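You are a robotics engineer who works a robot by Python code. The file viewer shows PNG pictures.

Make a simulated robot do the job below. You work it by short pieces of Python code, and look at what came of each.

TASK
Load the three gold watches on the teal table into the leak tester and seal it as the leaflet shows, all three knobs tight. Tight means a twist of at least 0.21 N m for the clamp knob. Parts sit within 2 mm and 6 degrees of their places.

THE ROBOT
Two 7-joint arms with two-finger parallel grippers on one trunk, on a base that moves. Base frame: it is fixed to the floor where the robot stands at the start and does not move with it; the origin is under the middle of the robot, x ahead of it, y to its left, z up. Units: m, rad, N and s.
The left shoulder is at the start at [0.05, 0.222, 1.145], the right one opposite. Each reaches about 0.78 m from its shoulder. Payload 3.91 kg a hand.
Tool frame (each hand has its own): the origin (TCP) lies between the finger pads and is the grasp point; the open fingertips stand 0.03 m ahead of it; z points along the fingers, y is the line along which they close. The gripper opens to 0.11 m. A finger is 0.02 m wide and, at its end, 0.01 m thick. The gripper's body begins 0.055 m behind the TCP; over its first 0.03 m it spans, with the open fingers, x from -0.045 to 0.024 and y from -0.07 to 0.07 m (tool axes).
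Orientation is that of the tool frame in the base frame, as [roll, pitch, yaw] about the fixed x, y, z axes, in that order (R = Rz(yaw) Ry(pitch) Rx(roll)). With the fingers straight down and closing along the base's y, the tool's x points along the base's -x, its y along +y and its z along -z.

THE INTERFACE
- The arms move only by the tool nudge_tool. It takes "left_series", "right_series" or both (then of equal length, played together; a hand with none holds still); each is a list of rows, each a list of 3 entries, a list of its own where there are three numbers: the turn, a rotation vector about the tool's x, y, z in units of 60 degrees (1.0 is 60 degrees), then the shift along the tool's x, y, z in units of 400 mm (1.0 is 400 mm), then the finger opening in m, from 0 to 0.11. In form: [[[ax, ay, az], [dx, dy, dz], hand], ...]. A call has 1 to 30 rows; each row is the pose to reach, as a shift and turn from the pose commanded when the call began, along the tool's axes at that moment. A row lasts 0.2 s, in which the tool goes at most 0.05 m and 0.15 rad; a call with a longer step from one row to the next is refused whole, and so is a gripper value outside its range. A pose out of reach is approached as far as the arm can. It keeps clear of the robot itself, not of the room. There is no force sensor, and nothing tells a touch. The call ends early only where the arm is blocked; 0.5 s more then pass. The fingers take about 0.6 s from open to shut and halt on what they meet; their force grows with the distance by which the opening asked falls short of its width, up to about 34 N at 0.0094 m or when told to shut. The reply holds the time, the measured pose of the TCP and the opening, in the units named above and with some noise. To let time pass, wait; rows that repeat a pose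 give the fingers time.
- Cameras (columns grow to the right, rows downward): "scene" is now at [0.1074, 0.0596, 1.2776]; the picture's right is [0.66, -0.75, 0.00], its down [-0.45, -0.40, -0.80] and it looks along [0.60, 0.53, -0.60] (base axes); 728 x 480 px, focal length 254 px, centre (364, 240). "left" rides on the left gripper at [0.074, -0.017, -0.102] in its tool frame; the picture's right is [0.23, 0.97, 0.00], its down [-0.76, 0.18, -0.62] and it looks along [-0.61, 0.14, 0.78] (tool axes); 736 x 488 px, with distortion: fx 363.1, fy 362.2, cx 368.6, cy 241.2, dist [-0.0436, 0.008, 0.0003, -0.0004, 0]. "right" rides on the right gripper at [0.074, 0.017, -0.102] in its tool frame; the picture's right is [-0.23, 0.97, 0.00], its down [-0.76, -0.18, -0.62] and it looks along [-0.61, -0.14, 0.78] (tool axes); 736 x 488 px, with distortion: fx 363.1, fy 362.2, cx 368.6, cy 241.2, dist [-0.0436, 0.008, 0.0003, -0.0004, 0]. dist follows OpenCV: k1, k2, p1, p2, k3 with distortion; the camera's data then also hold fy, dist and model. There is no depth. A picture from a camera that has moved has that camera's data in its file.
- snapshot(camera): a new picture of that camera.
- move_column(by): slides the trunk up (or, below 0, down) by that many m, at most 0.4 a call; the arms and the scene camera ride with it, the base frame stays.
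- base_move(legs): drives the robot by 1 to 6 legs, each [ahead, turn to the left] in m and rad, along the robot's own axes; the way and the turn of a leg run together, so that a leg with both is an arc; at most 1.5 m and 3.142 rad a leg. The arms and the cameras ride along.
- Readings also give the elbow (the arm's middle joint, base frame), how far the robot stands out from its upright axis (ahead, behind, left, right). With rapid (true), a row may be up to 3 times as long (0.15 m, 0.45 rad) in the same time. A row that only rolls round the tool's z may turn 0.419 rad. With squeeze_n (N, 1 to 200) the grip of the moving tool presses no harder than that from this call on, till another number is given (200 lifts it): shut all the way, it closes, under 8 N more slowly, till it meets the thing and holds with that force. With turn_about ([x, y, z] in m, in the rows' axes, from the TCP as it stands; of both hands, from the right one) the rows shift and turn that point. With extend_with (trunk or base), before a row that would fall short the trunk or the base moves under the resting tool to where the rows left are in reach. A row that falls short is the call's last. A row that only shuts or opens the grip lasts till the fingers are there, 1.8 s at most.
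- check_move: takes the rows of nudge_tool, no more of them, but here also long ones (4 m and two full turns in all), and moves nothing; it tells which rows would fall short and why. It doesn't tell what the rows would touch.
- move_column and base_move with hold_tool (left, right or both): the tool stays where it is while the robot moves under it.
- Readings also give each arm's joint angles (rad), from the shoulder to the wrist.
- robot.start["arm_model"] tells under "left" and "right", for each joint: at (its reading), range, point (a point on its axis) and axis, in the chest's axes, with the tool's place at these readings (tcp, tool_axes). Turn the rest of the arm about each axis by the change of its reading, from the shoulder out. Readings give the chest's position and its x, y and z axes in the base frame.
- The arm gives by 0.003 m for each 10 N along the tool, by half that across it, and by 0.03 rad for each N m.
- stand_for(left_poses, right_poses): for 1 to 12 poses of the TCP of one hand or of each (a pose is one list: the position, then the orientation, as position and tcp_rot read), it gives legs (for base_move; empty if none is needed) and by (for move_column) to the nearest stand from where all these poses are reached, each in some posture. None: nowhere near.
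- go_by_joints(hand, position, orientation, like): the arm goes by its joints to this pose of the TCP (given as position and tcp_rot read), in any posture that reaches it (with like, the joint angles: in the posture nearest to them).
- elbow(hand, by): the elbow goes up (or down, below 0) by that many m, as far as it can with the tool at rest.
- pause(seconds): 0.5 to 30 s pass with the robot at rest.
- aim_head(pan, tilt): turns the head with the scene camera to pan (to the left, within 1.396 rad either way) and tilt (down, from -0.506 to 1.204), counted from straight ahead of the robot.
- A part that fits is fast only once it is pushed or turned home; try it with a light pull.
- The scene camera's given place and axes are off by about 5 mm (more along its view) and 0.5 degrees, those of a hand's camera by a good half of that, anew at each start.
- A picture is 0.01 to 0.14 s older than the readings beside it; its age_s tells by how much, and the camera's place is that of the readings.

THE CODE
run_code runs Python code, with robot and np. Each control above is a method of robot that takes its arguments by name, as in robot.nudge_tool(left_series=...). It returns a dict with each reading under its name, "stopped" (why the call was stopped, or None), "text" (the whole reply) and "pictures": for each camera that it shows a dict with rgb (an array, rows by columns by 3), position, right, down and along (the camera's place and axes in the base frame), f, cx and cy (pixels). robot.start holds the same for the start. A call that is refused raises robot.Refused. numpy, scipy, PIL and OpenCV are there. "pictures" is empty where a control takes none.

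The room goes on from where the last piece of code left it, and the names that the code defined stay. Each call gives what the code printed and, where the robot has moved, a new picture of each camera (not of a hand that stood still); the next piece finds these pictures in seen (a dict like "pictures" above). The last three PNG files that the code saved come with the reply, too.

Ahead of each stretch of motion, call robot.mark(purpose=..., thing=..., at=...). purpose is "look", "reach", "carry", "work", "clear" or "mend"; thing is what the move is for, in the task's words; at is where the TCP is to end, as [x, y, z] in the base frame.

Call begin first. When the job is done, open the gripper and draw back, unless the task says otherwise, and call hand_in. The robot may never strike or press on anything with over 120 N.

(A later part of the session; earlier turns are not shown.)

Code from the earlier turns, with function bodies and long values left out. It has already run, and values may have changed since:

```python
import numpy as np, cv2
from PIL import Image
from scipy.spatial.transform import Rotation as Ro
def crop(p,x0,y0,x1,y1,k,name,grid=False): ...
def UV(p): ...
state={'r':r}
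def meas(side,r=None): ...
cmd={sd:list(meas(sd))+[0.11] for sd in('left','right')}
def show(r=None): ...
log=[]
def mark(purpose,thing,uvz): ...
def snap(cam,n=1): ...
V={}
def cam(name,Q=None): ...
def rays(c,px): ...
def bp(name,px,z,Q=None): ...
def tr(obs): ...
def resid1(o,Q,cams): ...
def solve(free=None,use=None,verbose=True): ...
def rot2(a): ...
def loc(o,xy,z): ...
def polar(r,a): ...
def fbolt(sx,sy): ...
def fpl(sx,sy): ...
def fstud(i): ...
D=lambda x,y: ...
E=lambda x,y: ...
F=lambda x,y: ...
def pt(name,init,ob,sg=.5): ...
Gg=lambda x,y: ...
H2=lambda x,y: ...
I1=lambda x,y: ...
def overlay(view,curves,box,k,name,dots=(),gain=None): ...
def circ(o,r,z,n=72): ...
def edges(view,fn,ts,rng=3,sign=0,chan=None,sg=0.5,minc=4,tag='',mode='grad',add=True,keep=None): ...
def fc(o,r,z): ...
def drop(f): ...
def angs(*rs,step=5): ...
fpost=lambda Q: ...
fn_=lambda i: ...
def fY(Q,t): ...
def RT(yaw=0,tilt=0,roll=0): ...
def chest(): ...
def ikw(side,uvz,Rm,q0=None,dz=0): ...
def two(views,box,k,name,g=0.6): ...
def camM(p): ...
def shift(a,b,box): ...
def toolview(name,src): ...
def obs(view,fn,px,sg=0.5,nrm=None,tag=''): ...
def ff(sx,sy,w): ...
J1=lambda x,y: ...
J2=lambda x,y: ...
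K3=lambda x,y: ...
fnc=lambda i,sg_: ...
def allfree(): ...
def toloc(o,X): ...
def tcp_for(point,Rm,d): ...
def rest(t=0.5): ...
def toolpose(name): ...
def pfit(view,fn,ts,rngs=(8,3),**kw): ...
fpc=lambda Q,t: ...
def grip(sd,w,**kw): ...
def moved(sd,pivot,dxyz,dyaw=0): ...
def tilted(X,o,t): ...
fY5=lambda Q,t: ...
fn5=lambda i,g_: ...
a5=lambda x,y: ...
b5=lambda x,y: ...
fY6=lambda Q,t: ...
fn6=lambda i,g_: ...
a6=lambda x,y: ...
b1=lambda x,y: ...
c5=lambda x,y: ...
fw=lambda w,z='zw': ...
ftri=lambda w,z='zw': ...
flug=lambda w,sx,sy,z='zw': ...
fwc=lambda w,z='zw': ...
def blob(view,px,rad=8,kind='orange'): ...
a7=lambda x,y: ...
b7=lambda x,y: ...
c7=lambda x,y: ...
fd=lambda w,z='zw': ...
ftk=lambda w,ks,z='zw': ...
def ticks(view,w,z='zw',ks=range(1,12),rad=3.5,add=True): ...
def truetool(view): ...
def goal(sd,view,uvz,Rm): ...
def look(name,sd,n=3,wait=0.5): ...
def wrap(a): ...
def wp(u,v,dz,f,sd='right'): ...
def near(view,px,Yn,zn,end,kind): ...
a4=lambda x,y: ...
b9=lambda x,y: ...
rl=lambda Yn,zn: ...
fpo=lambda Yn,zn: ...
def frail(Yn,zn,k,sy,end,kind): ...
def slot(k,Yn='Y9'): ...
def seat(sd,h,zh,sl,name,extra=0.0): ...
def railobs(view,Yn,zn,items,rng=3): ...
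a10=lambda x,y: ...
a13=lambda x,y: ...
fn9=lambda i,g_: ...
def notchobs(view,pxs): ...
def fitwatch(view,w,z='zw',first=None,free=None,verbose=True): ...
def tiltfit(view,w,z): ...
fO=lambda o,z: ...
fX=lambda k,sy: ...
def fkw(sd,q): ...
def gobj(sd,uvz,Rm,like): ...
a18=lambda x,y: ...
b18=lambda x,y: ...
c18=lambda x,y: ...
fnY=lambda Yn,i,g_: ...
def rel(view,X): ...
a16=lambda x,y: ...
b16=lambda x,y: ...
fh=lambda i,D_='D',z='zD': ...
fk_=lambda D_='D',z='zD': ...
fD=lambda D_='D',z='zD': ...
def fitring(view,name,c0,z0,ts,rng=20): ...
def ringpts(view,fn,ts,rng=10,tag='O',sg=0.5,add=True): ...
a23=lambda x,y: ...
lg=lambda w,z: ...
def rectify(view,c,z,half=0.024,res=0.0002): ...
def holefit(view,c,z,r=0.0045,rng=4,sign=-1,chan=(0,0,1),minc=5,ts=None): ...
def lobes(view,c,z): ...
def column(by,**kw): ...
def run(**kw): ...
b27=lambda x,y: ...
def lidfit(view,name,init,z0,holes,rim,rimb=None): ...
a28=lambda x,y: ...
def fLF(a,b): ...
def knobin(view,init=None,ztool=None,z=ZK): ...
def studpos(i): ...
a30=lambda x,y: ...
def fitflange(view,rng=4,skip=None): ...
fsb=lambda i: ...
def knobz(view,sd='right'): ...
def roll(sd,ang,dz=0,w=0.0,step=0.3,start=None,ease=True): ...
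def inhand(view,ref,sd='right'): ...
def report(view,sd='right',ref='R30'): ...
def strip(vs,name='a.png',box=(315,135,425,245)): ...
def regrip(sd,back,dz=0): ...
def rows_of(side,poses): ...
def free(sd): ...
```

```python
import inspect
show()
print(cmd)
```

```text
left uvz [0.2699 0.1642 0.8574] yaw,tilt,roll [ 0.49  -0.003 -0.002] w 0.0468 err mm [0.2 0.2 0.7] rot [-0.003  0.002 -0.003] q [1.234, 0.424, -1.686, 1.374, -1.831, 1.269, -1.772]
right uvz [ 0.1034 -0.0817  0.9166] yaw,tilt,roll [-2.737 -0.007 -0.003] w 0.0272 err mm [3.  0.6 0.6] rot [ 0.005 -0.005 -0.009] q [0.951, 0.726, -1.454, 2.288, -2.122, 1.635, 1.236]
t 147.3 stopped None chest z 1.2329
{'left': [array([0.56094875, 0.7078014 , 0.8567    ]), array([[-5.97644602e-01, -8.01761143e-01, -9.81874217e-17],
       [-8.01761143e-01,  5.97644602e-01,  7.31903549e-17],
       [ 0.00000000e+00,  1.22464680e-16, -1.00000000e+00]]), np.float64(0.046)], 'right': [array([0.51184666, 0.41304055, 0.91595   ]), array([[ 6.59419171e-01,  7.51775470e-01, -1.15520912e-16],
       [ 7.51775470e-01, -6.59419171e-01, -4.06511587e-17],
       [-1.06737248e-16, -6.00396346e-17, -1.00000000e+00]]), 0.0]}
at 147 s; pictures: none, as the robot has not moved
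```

```python
mark('work','clamp knob 1: tighten',UV(cmd['right'][0]))
run(right=roll('right',0.7,-0.0001,step=0.25),squeeze_n=13)
look('R45','right');report('R45');show()
strip(['R43','R44','R45'])
```

```text
R45 tcp z 0.9165 read z 0.9165 cmd z 0.9159 gap mm -0.66 knob in tool [-0.31 -0.02 18.3 ] stud [-0.43  0.71 25.58] lag -0.034 roll err -0.0003 -0.0003 w 0.0272 q7 1.876 yaw 2.855
left uvz [0.2698 0.1642 0.8573] yaw,tilt,roll [ 0.49  -0.003 -0.002] w 0.0468 err mm [0.  0.2 0.6] rot [-0.003  0.002 -0.003] q [1.234, 0.424, -1.686, 1.374, -1.831, 1.269, -1.772]
right uvz [ 0.1035 -0.082   0.9165] yaw,tilt,roll [ 2.855e+00 -2.000e-03 -4.000e-03] w 0.0272 err mm [3.  0.2 0.6] rot [ 0.003 -0.003  0.   ] q [0.84, 0.712, -1.337, 2.286, -2.159, 1.709, 1.876]
t 149.0 stopped None chest z 1.2329
at 149 s; pictures: scene, right, a.png
```

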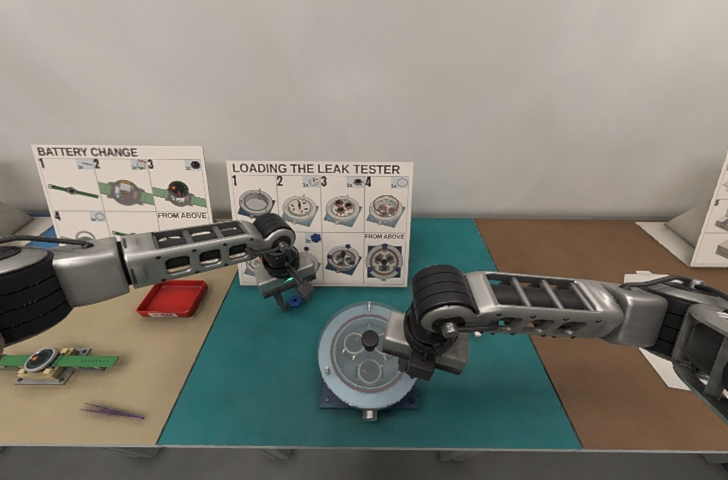

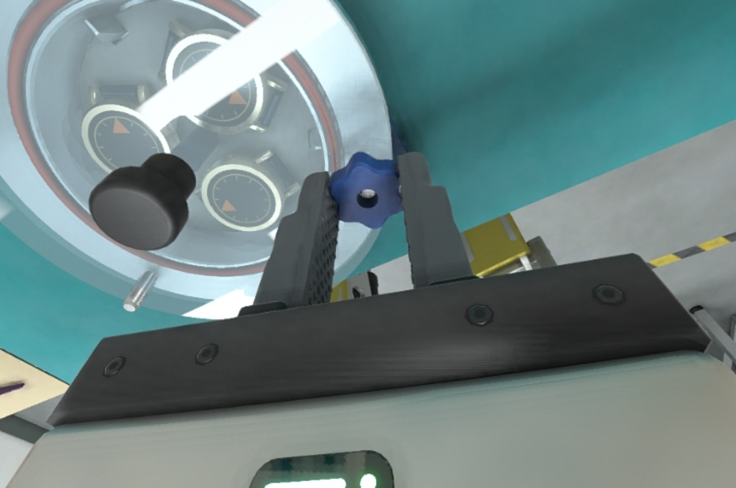

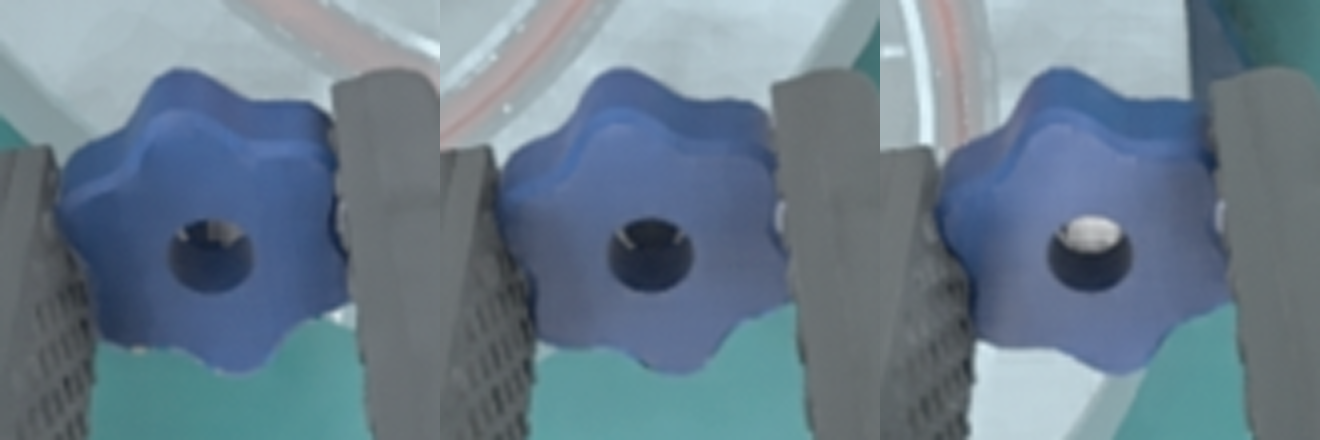

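```python
run(right=roll('right',0.85,-0.0001,step=0.25),squeeze_n=13)
look('R46','right');report('R46');show()
strip(['R44','R45','R46'])
```

```text
R46 tcp z 0.9162 read z 0.9154 cmd z 0.9158 gap mm -0.98 knob in tool [-0.14  0.07 18.3 ] stud [ 0.21  0.49 25.25] lag -0.009 roll err 0.0027 0.0034 w 0.0272 q7 2.669 yaw 2.002
left uvz [0.2697 0.1642 0.8574] yaw,tilt,roll [ 0.49  -0.003 -0.002] w 0.0468 err mm [-0.1  0.2  0.7] rot [-0.003  0.002 -0.003] q [1.234, 0.424, -1.686, 1.374, -1.831, 1.271, -1.772]
right uvz [ 0.1019 -0.0824  0.9154] yaw,tilt,roll [ 2.002e+00 -2.000e-03 -5.000e-03] w 0.0272 err mm [ 1.4 -0.2 -0.4] rot [ 0.    -0.005 -0.003] q [0.71, 0.682, -1.204, 2.286, -2.217, 1.796, 2.669]
t 150.8 stopped None chest z 1.2328
at 151 s; pictures: scene, right, a.png
```

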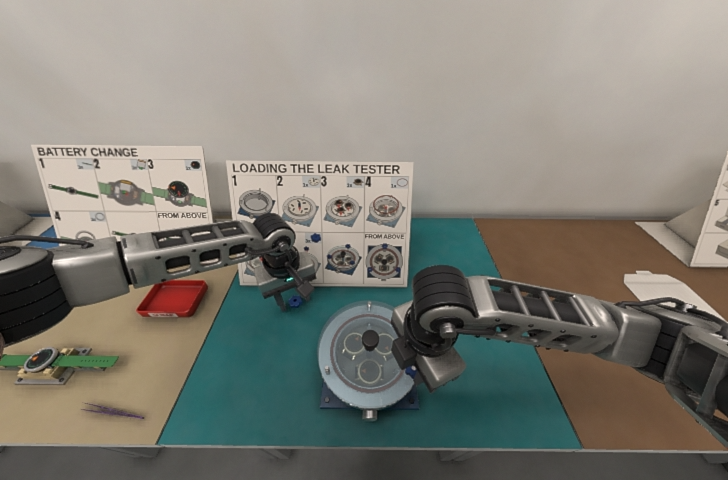

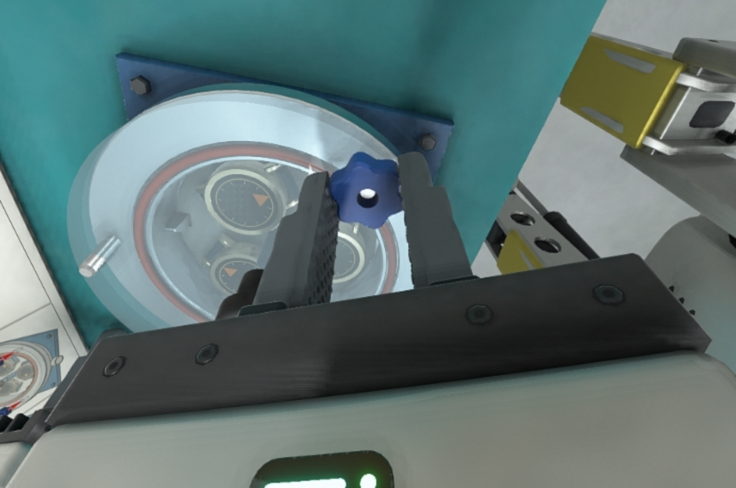

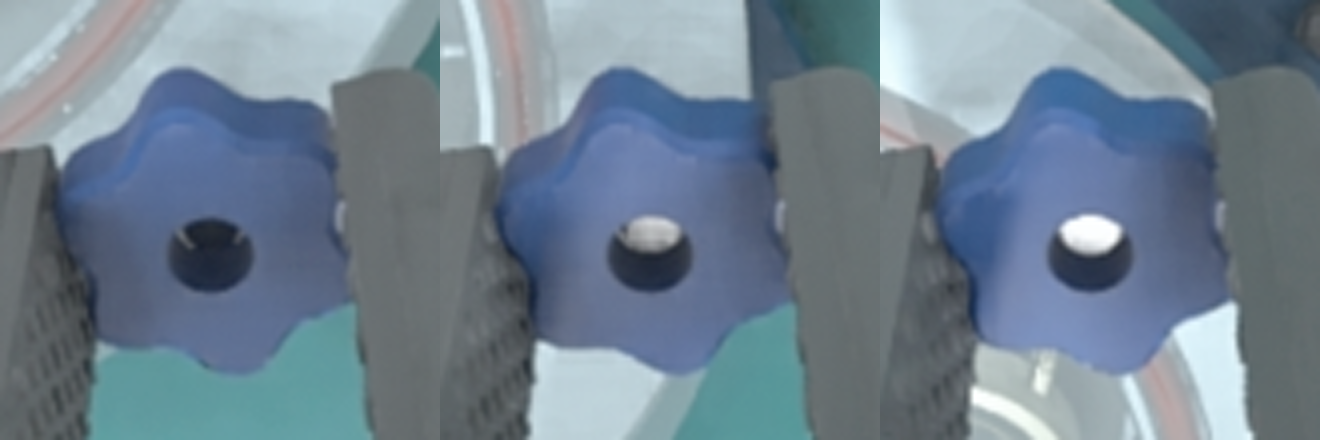

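```python
run(right=regrip('right',np.radians(300),-0.0002)+[],squeeze_n=13)
print(state['r']['right_gripper_width'],state['r']['right_joint angles'])
names=[]
for k in range(3):
    run(right=roll('right',1.6,-0.0003,step=0.3),squeeze_n=13)
    nm='R%d'%(47+k);look(nm,'right',wait=0);report(nm);names.append(nm)
    if not free('right'): break
show();strip(names)
```

```text
0.0272 [1.419, 0.679, -1.943, 2.285, -1.979, 1.306, -2.29]
R47 tcp z 0.9149 read z 0.9146 cmd z 0.9153 gap mm -2.26 knob in tool [-0.76  0.02 18.3 ] stud [-0.59 -0.6  23.97] lag -0.014 roll err -0.0103 -0.0097 w 0.0272 q7 -0.77 yaw -0.632
left uvz [0.2697 0.1642 0.8574] yaw,tilt,roll [ 0.49  -0.003 -0.002] w 0.0468 err mm [-0.1  0.2  0.7] rot [-0.003  0.002 -0.003] q [1.232, 0.422, -1.686, 1.368, -1.833, 1.267, -1.773]
right uvz [ 0.1011 -0.0816  0.9146] yaw,tilt,roll [-0.632 -0.002  0.004] w 0.0272 err mm [ 0.6  0.7 -0.7] rot [ 0.004 -0.001  0.01 ] q [1.215, 0.719, -1.738, 2.281, -2.04, 1.447, -0.77]
t 157.4 stopped None chest z 1.2338
at 157 s; pictures: scene, right, a.png
```

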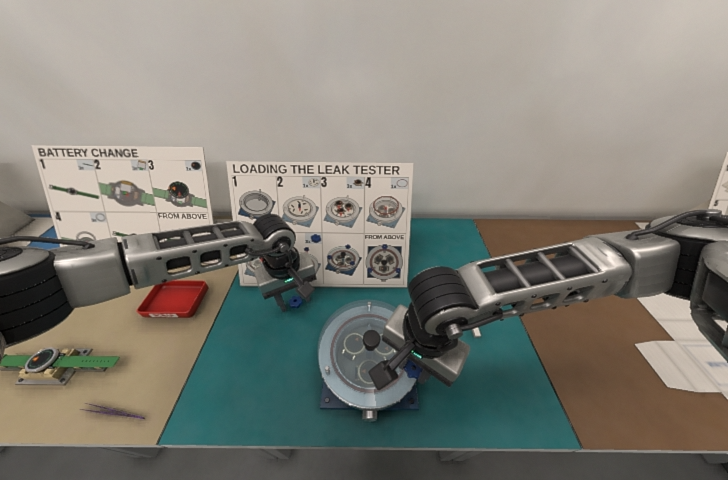

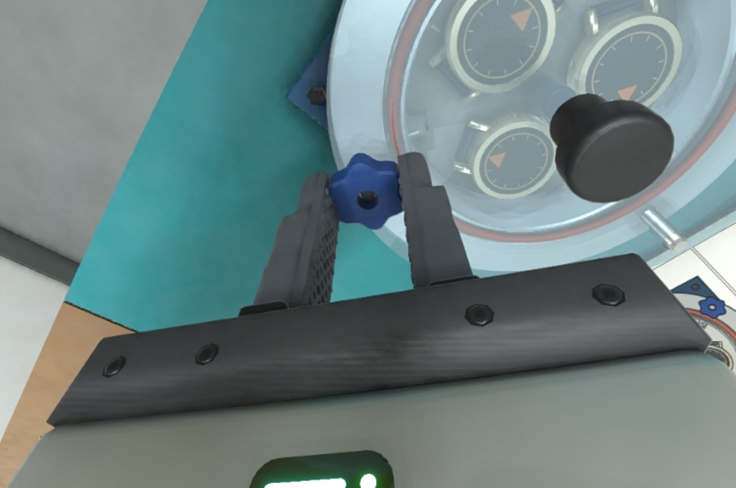

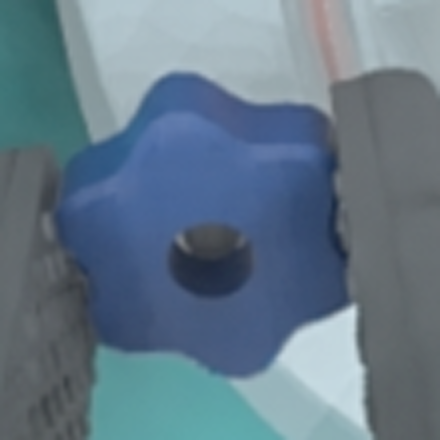

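```python
def rollerr(sd,n=6):
    es=[]
    for i in range(n):
        r=robot.snapshot(camera=sd);state['r']=r
        es.append(Ro.from_matrix(cmd[sd][1].T@meas(sd,r)[1]).as_rotvec()[2])
    return np.round(es,4),r[sd+'_gripper_width'],r[sd+'_joint angles']
print(rollerr('right'))
look('R48','right',wait=0);report('R48');strip(['R46','R47','R48'])
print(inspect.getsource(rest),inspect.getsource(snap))
```

```text
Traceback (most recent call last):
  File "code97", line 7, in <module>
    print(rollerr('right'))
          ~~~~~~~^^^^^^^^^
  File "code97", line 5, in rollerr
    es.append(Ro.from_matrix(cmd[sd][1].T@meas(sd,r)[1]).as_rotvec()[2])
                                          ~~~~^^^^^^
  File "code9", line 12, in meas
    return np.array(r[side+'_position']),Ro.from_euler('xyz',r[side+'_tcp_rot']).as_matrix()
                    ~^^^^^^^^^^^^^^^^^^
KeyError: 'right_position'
at 157 s; pictures: none, as the robot has not moved
```

```python
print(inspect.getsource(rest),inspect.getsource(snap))
state['r']=log[-1]
def rollerr(sd,n=2):
    es=[]
    for i in range(n):
        rest(0.5);r=state['r']
        es.append(Ro.from_matrix(cmd[sd][1].T@meas(sd,r)[1]).as_rotvec()[2])
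    return np.round(es,4),r[sd+'_gripper_width'],r[sd+'_joint angles']
look('R48','right',wait=0.5);report('R48');strip(['R46','R47','R48'])
print(state['r'].keys())
```

```text
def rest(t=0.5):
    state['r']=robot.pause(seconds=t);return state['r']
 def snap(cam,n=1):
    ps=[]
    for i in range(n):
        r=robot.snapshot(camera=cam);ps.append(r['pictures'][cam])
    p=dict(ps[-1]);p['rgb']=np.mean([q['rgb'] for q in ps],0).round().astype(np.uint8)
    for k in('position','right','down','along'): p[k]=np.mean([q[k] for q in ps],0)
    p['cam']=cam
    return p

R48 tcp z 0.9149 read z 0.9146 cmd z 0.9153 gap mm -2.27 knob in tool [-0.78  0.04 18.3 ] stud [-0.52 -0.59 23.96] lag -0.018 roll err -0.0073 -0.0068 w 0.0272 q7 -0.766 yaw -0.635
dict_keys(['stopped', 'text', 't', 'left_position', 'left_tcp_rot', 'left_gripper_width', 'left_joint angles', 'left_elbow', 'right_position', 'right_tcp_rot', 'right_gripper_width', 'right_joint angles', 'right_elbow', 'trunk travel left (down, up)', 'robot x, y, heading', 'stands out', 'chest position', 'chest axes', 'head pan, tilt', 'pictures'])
at 158 s; pictures: scene, a.png
```

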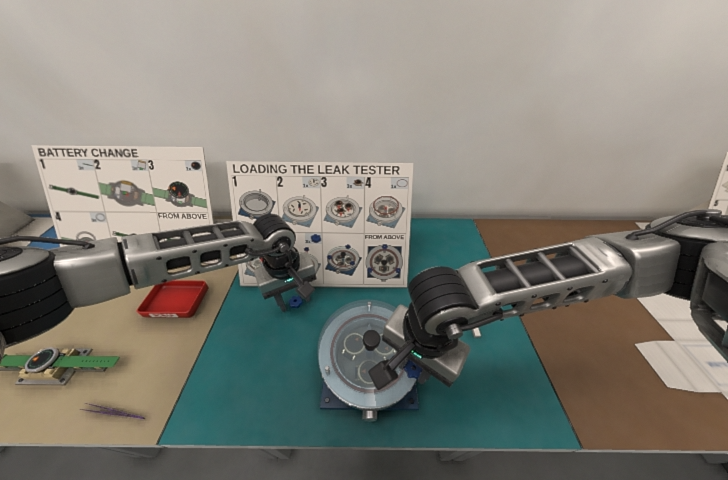

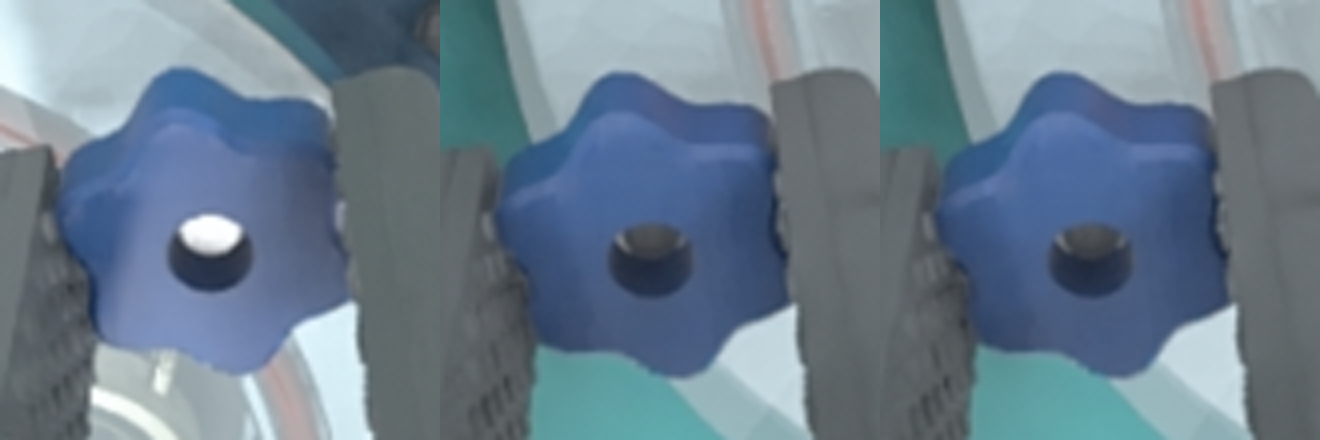

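```python
run(right=roll('right',0.8,0,step=0.25),squeeze_n=13)
look('R49','right',wait=0.5);report('R49');show();strip(['R46','R48','R49'])
```

```text
R49 tcp z 0.9155 read z 0.9142 cmd z 0.9153 gap mm -1.64 knob in tool [ 1.23  0.04 18.31] stud [ 0.92  0.18 24.6 ] lag -0.339 roll err -0.0013 -0.002 w 0.031 q7 0.003 yaw -1.44
left uvz [0.2698 0.1641 0.8575] yaw,tilt,roll [ 0.49  -0.003 -0.002] w 0.0468 err mm [-0.   0.1  0.8] rot [-0.003  0.002 -0.003] q [1.234, 0.424, -1.686, 1.372, -1.831, 1.269, -1.773]
right uvz [ 0.1027 -0.0835  0.9142] yaw,tilt,roll [-1.441 -0.003  0.003] w 0.031 err mm [ 2.2 -1.3 -1.1] rot [ 0.003 -0.002  0.001] q [1.127, 0.733, -1.642, 2.285, -2.063, 1.511, 0.003]
t 159.5 stopped None chest z 1.2327
at 159 s; pictures: scene, right, a.png
```

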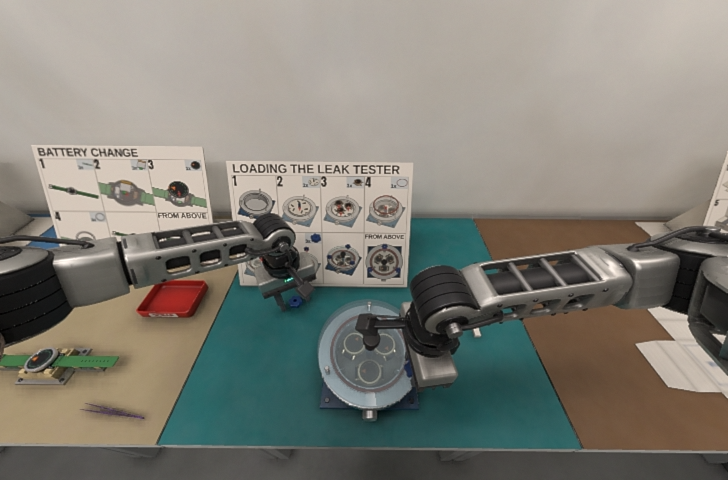

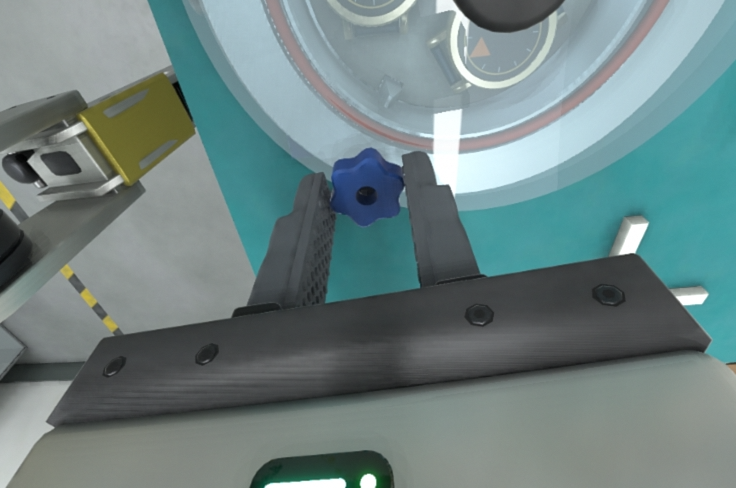

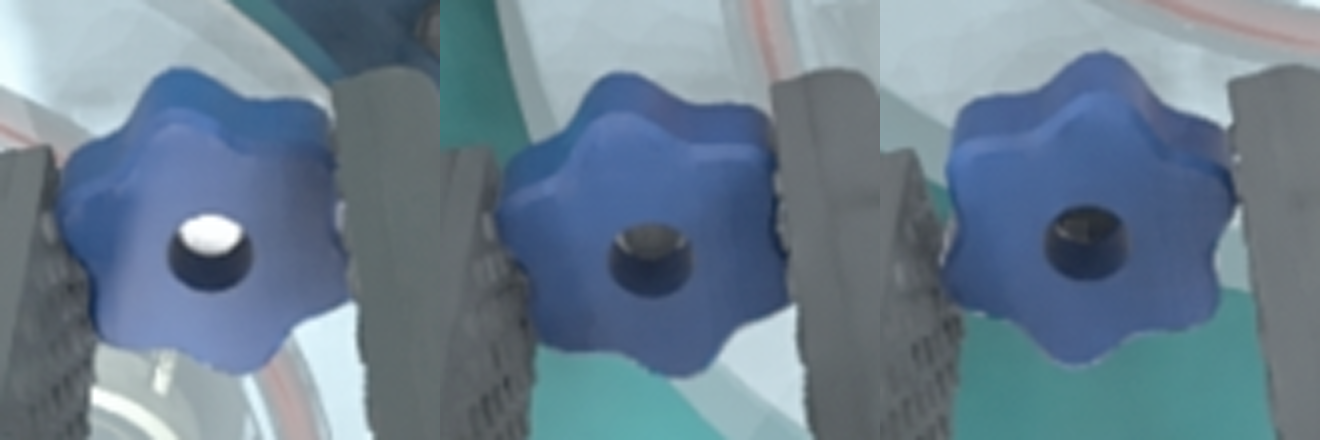

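```python
run(right=roll('right',0.34,0,step=0.2),squeeze_n=13)
look('R50','right',wait=0.5);report('R50');show();strip(['R48','R49','R50'])
```

```text
R50 tcp z 0.9162 read z 0.9142 cmd z 0.9153 gap mm -1.0 knob in tool [ 1.43  0.05 18.31] stud [ 0.8   0.39 25.24] lag -0.038 roll err -0.0033 -0.0026 w 0.0274 q7 0.325 yaw -1.779
left uvz [0.2697 0.164  0.8575] yaw,tilt,roll [ 0.49  -0.003 -0.002] w 0.0468 err mm [-0.   0.   0.8] rot [-0.003  0.002 -0.003] q [1.234, 0.424, -1.686, 1.372, -1.831, 1.269, -1.773]
right uvz [ 0.1023 -0.0837  0.9142] yaw,tilt,roll [-1.779 -0.005 -0.002] w 0.0274 err mm [ 1.8 -1.4 -1.1] rot [0.005 0.001 0.003] q [1.077, 0.735, -1.59, 2.285, -2.079, 1.545, 0.325]
t 161.1 stopped None chest z 1.2327
at 161 s; pictures: scene, right, a.png
```

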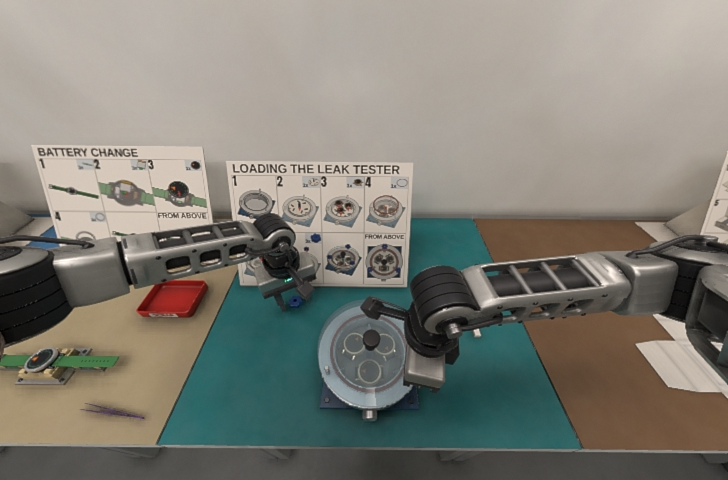

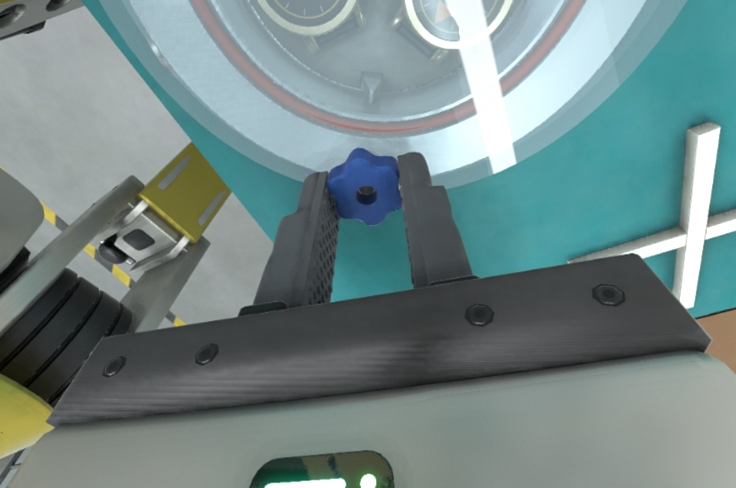

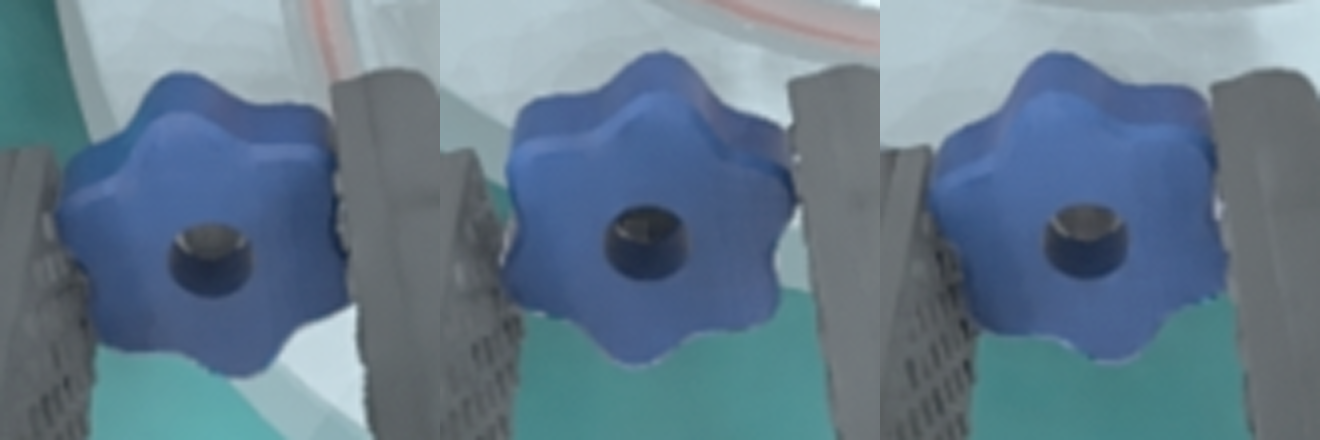

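```python
run(right=roll('right',0.2,0,step=0.1,ease=False),squeeze_n=20)
print(Ro.from_matrix(cmd['right'][1].T@meas('right')[1]).as_rotvec())
look('R51','right',wait=0.5);report('R51');show();strip(['R49','R50','R51'])
```

```text
[-0.00057575  0.00300331 -0.01126091]
R51 tcp z 0.9155 read z 0.9154 cmd z 0.9153 gap mm -1.64 knob in tool [ 1.21  0.07 18.3 ] stud [ 1.14  0.31 24.6 ] lag 0.169 roll err -0.0113 -0.0102 w 0.0293 q7 0.508 yaw -1.972
left uvz [0.2697 0.164  0.8575] yaw,tilt,roll [ 0.49  -0.003 -0.002] w 0.0468 err mm [-0.   0.   0.8] rot [-0.003  0.002 -0.003] q [1.234, 0.424, -1.686, 1.372, -1.831, 1.269, -1.773]
right uvz [ 0.1021 -0.0832  0.9154] yaw,tilt,roll [-1.971e+00 -3.000e-03  1.000e-03] w 0.0293 err mm [ 1.6 -1.   0.1] rot [ 0.003 -0.002  0.011] q [1.047, 0.733, -1.56, 2.286, -2.089, 1.566, 0.508]
t 162.6 stopped None chest z 1.2327
at 163 s; pictures: scene, right, a.png
```

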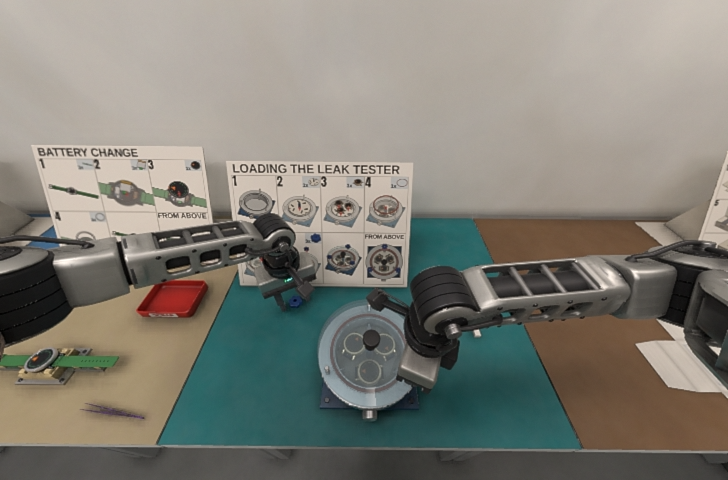

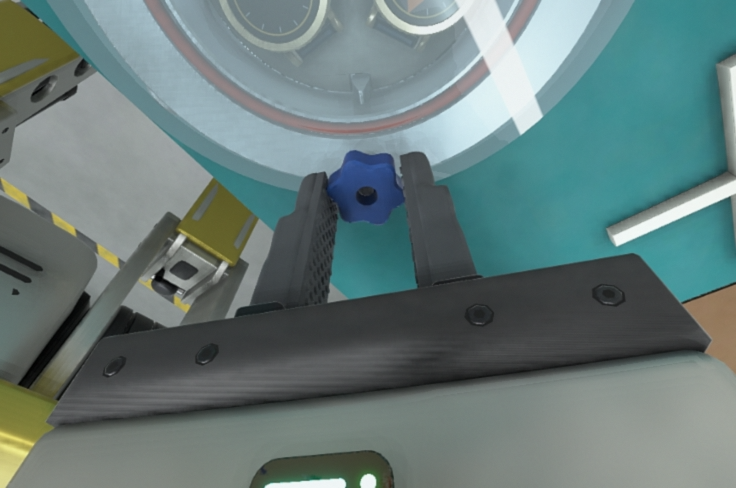

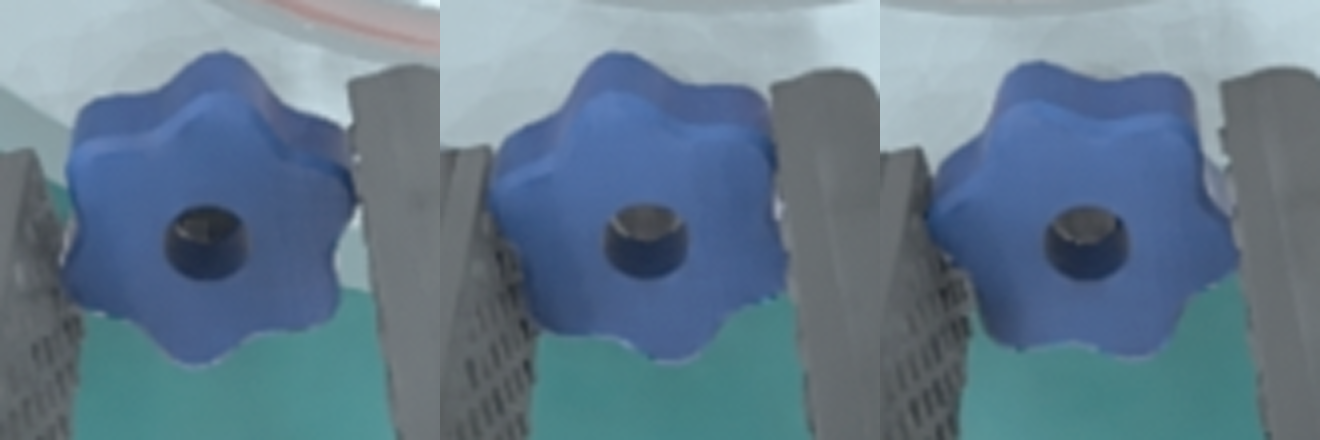

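```python
print(list(V.keys()))
Image.fromarray(V['R3b']['rgb']).save('a.png')
c=cam('R3b');print(UV(c['position']))
im=V['R3b']['rgb'];Image.fromarray(cv2.resize(im[30:150,510:690],None,fx=6,fy=6,interpolation=cv2.INTER_CUBIC)).save('b.png')
r=state['r'];print(r['stands out'],r['trunk travel left (down, up)'],r['robot x, y, heading'],r['chest position'],r['chest axes'])
```

```text
['S0', 'L0', 'R0', 'S1', 'L1', 'R1', 'R2', 'S2', 'R3', 'S3', 'R3b', 'S3b', 'FR', 'FL', 'R4', 'R5', 'R6', 'R7', 'S7', 'R8', 'R9', 'R10', 'R11', 'R12', 'S12', 'R13', 'R14', 'L15', 'R15', 'S15', 'L16', 'L17', 'L18', 'L19', 'R20', 'L20', 'S20', 'R21', 'R22', 'R23', 'S23', 'R24', 'R25', 'L26', 'S26', 'R26', 'L27', 'R27', 'S27', 'L28', 'L29', 'R29', 'S29', 'R30', 'S30', 'R31', 'R32', 'R33', 'R34', 'R35', 'R36', 'R37', 'R38', 'R39', 'R40', 'R41', 'R42', 'R43', 'R44', 'R45', 'R46', 'R47', 'R48', 'R49', 'R50', 'R51']
[ 0.36282753 -0.24783768  1.06861977]
[0.523, 0.293, 0.392, 0.465] [-0.475, 0.008] [0.2168, 0.3658, 0.564] [0.2154, 0.3641, 1.2327] [[0.8453, 0.5343, -0.0001], [-0.5343, 0.8453, 0.0], [0.0001, 0.0, 1.0]]
at 163 s; pictures: a.png, b.png
```

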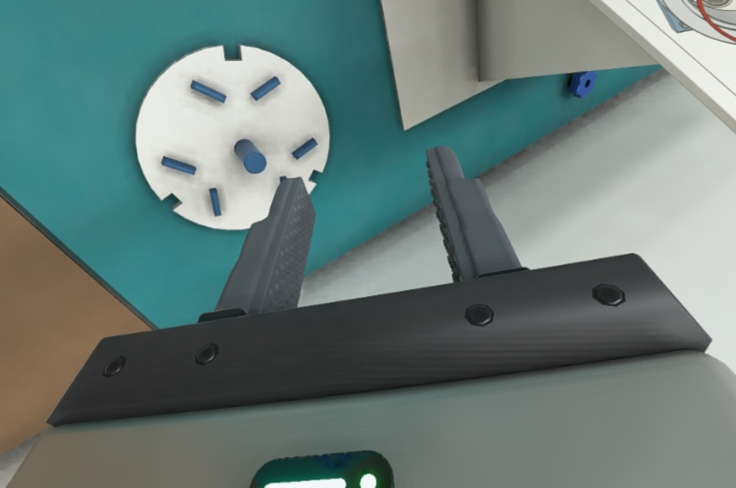

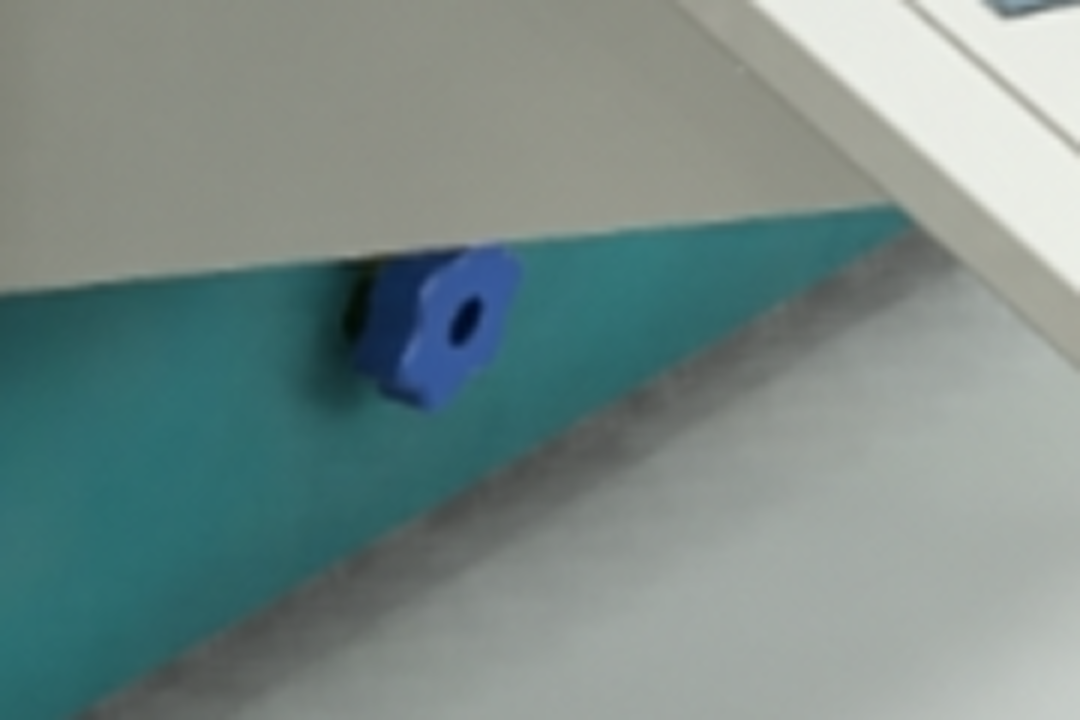

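```python
ims=[V[k]['rgb'] for k in ['S0','S1','S2','S3']]
Image.fromarray(np.vstack([np.hstack(ims[:2]),np.hstack(ims[2:])])).save('a.png')
ims=[V[k]['rgb'] for k in ['L0','R0','L1','R1']]
Image.fromarray(np.vstack([np.hstack(ims[:2]),np.hstack(ims[2:])])).save('b.png')
ims=[V[k]['rgb'] for k in ['R2','R3','R4','R5']]
Image.fromarray(np.vstack([np.hstack(ims[:2]),np.hstack(ims[2:])])).save('c.png')
print(robot.start['arm_model'])
```

```text
{'left': {'at': [0.27559, 2.11708, 0.6716, 2.48483, -0.4948, 1.6167, -2.07712], 'range': [[-1.15192, 2.96706], [-0.40143, 2.56563], [-2.56563, 2.56563], [0.03491, 2.51327], [-2.86234, 2.86234], [-2.00713, 2.00713], [-3.00197, 3.00197]], 'point': [[0.05, 0.1578, 0.0], [0.05, 0.2222, 0.0], [0.0374, 0.2985, 0.0446], [0.0201, 0.47, 0.1633], [0.0726, 0.3948, 0.1852], [0.1673, 0.2236, 0.1943], [0.1673, 0.2236, 0.1393]], 'axis': [[0.0, -1.0, 0.0], [0.9623, 0.0, 0.2721], [0.1414, -0.8544, -0.5], [0.7808, 0.4067, -0.4743], [-0.4836, 0.8741, -0.0465], [0.875, 0.4841, 0.0], [-0.0003, 0.0005, 1.0]], 'slides': [False, False, False, False, False, False, False], 'tcp': [0.1673, 0.2235, 0.0043], 'tool_axes': [[-1.0, 0.0009, -0.0003], [0.0009, 1.0, -0.0005], [0.0003, -0.0005, -1.0]]}, 'right': {'at': [1.70414, 0.1206, -1.187, 1.93505, -1.29242, 1.89002, -1.25594], 'range': [[-1.15192, 2.96706], [-0.40143, 2.56563], [-2.56563, 2.56563], [0.03491, 2.51327], [-2.86234, 2.86234], [-2.00713, 2.00713], [-3.00197, 3.00197]], 'point': [[0.05, -0.1578, 0.0], [0.05, -0.2222, 0.0], [0.1378, -0.233, 0.0118], [0.344, -0.2396, 0.047], [0.3358, -0.1521, 0.0811], [0.2783, 0.0248, 0.1426], [0.2783, 0.0247, 0.0876]], 'axis': [[0.0, -1.0, 0.0], [0.133, 0.0, -0.9911], [0.9839, -0.1202, 0.132], [-0.1679, -0.3718, 0.913], [-0.2937, 0.903, 0.3137], [-0.9509, -0.3094, 0.0002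], [-0.0001, -0.0003, -1.0]], 'slides': [False, False, False, False, False, False, False], 'tcp': [0.2782, 0.0247, -0.0474], 'tool_axes': [[-1.0, 0.0002, 0.0001], [0.0002, 1.0, -0.0003], [-0.0001, -0.0003, -1.0]]}}
at 163 s; pictures: a.png, b.png, c.png
```

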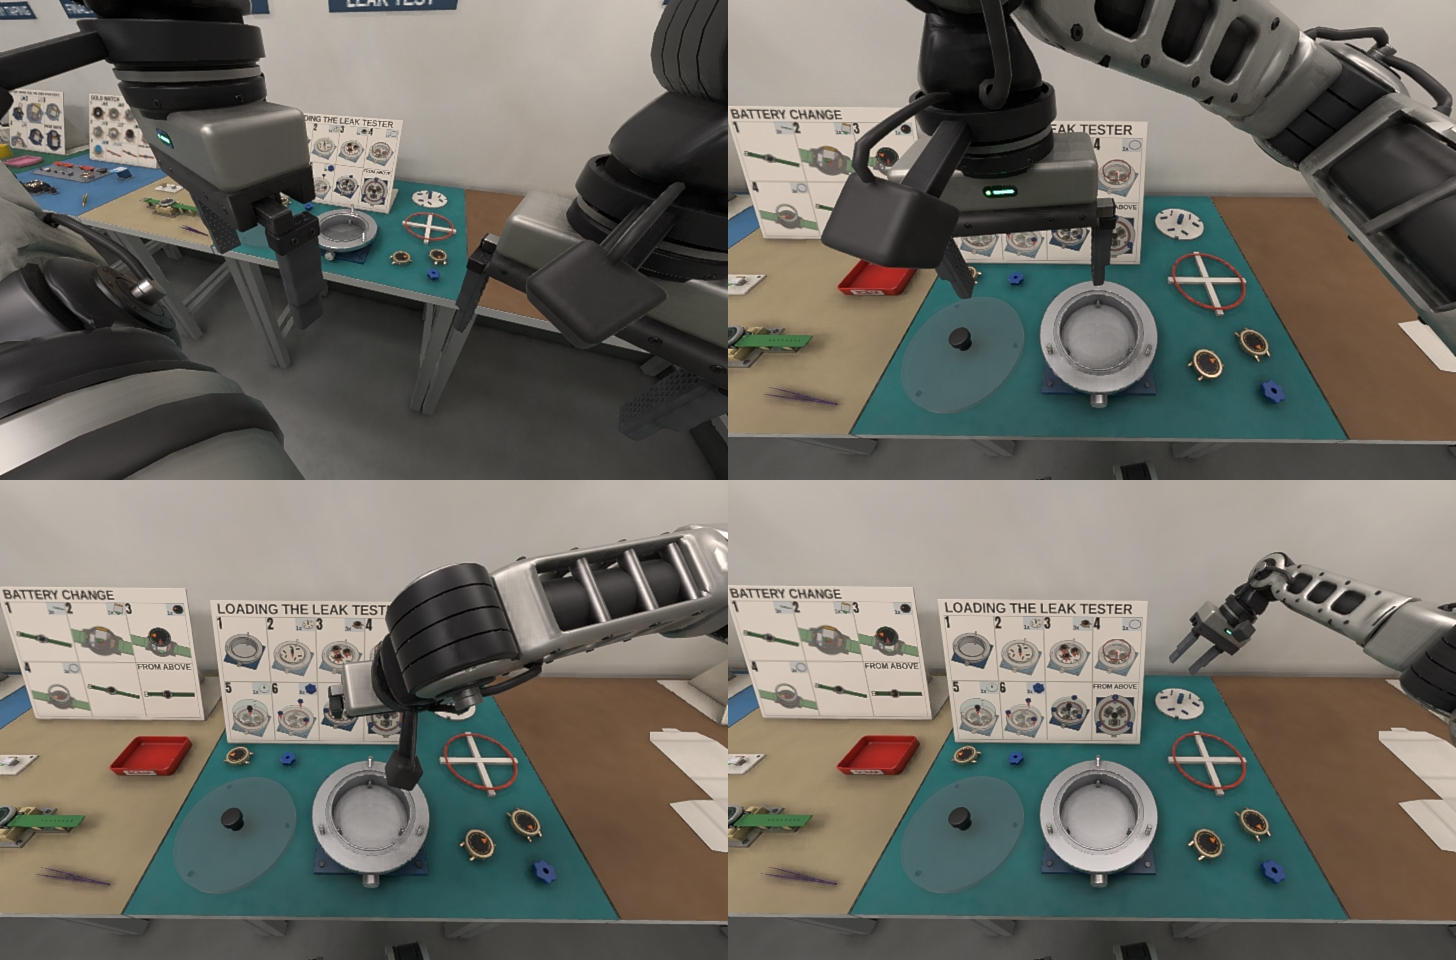

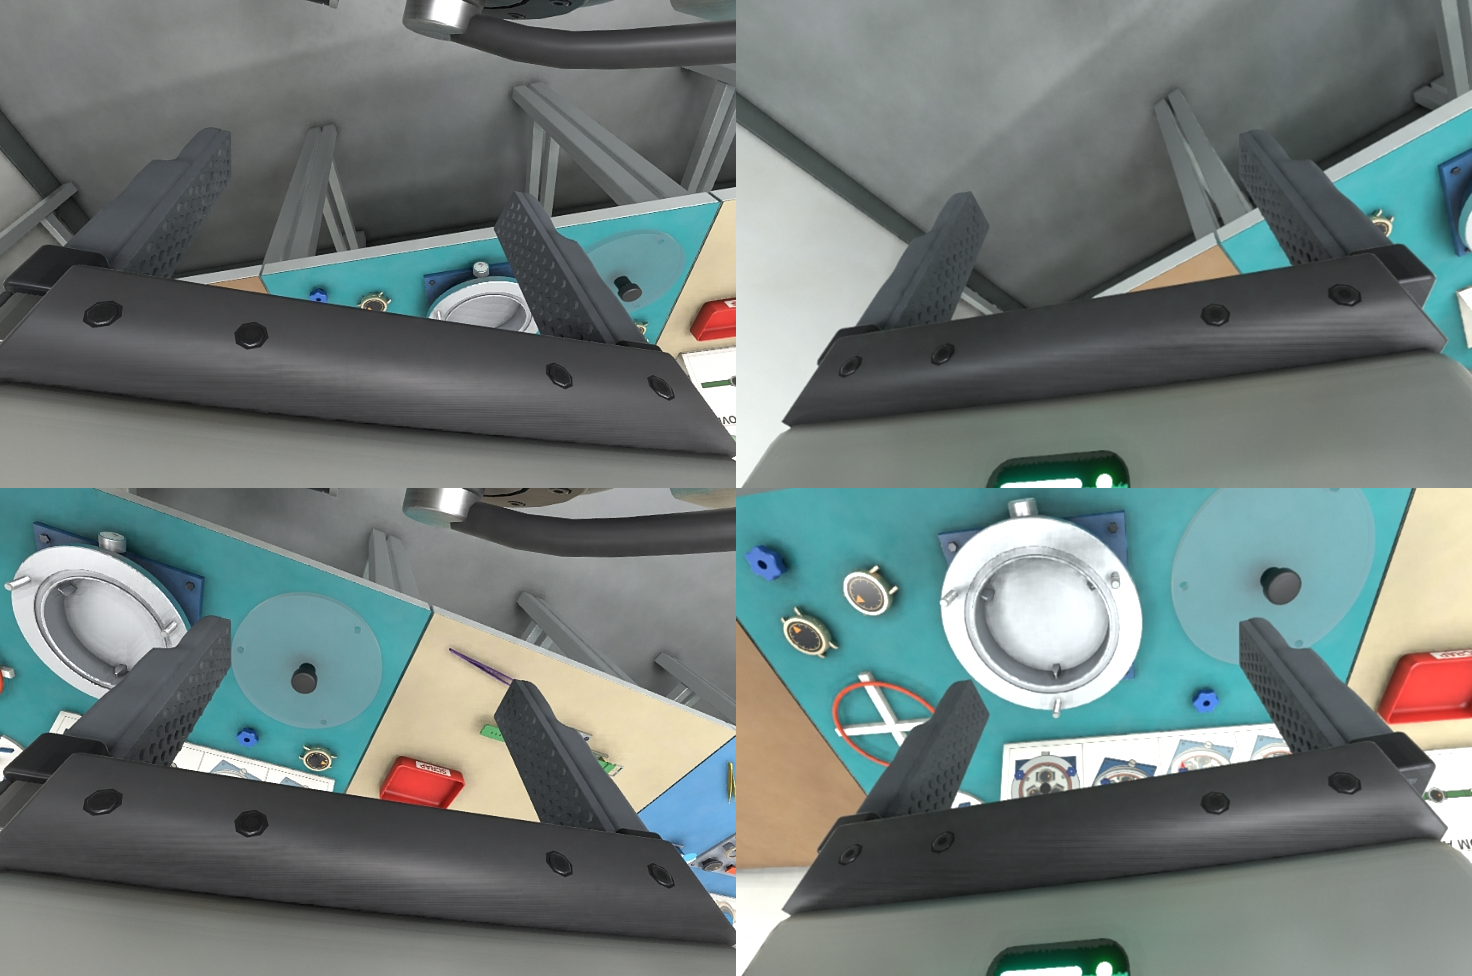

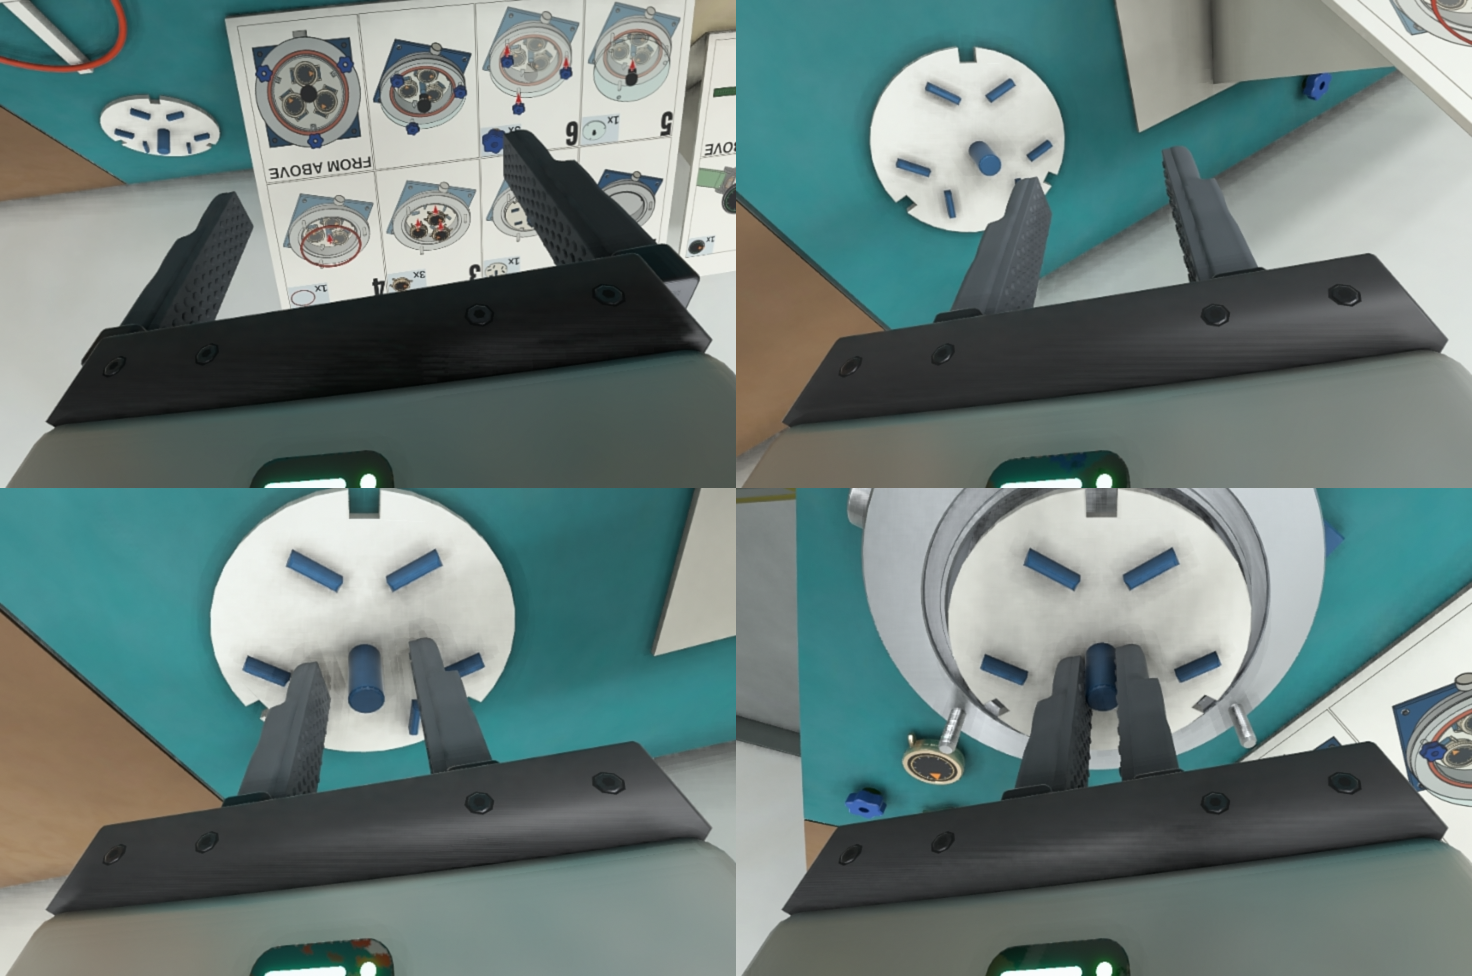

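```python
def gam(im,g=.55): return (255*(im/255.)**g).astype(np.uint8)
crop(gam(V['S0']['rgb']),180,230,560,430,4,'a.png',grid=True)
crop(gam(V['L0']['rgb']),220,60,736,280,3,'b.png',grid=True)
crop(gam(V['R0']['rgb']),200,0,736,330,3,'c.png',grid=True)
print(robot.start['text'][:3000] if 'text' in robot.start else robot.start.keys())
print([ (l['t'],l['stands out'],l['chest position'][2]) for l in log[:12] if 'stands out' in l])
```

```text
t: 0.0
left_position: [0.1673, 0.2239, 1.1492]
left_tcp_rot: [3.141, 0.001, 3.14]
left_gripper_width: 0.1101
left_joint angles: [0.276, 2.117, 0.672, 2.485, -0.496, 1.616, -2.077]
left_elbow: [0.0201, 0.4687, 1.3074]
right_position: [0.2784, 0.0237, 1.0975]
right_tcp_rot: [3.14, 0.0, -3.141]
right_gripper_width: 0.1101
right_joint angles: [1.703, 0.12, -1.187, 1.936, -1.292, 1.89, -1.257]
right_elbow: [0.3452, -0.2398, 1.1908]
trunk travel left (down, up): [-0.387, 0.096]
robot x, y, heading: [0.0036, 0.0019, -0.001]
stands out: [0.406, 0.293, 0.538, 0.304]
chest position: [0.0, 0.0, 1.1452]
chest axes: [[1.0, 0.0, 0.0], [0.0, 1.0, 0.0], [0.0, 0.0, 1.0]]
head pan, tilt: [0.723, 0.641]
[(10.2, [0.414, 0.293, 0.538, 0.419], 1.146), (12.7, [0.639, 0.293, 0.537, 0.467], 1.143), (16.2, [0.657, 0.293, 0.537, 0.418], 1.143), (17.8, [0.656, 0.293, 0.537, 0.419], 1.143), (21.4, [0.387, 0.293, 0.538, 0.364], 1.1473), (23.8, [0.391, 0.293, 0.538, 0.362], 1.1475), (24.9, [0.392, 0.293, 0.538, 0.362], 1.1472), (27.9, [0.348, 0.293, 0.538, 0.581], 1.1464), (29.6, [0.348, 0.293, 0.538, 0.58], 1.1464), (31.3, [0.348, 0.293, 0.538, 0.58], 1.1464), (34.2, [0.405, 0.293, 0.537, 0.425], 1.1441), (35.9, [0.405, 0.293, 0.537, 0.424], 1.1443)]
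at 163 s; pictures: a.png, b.png, c.png
```

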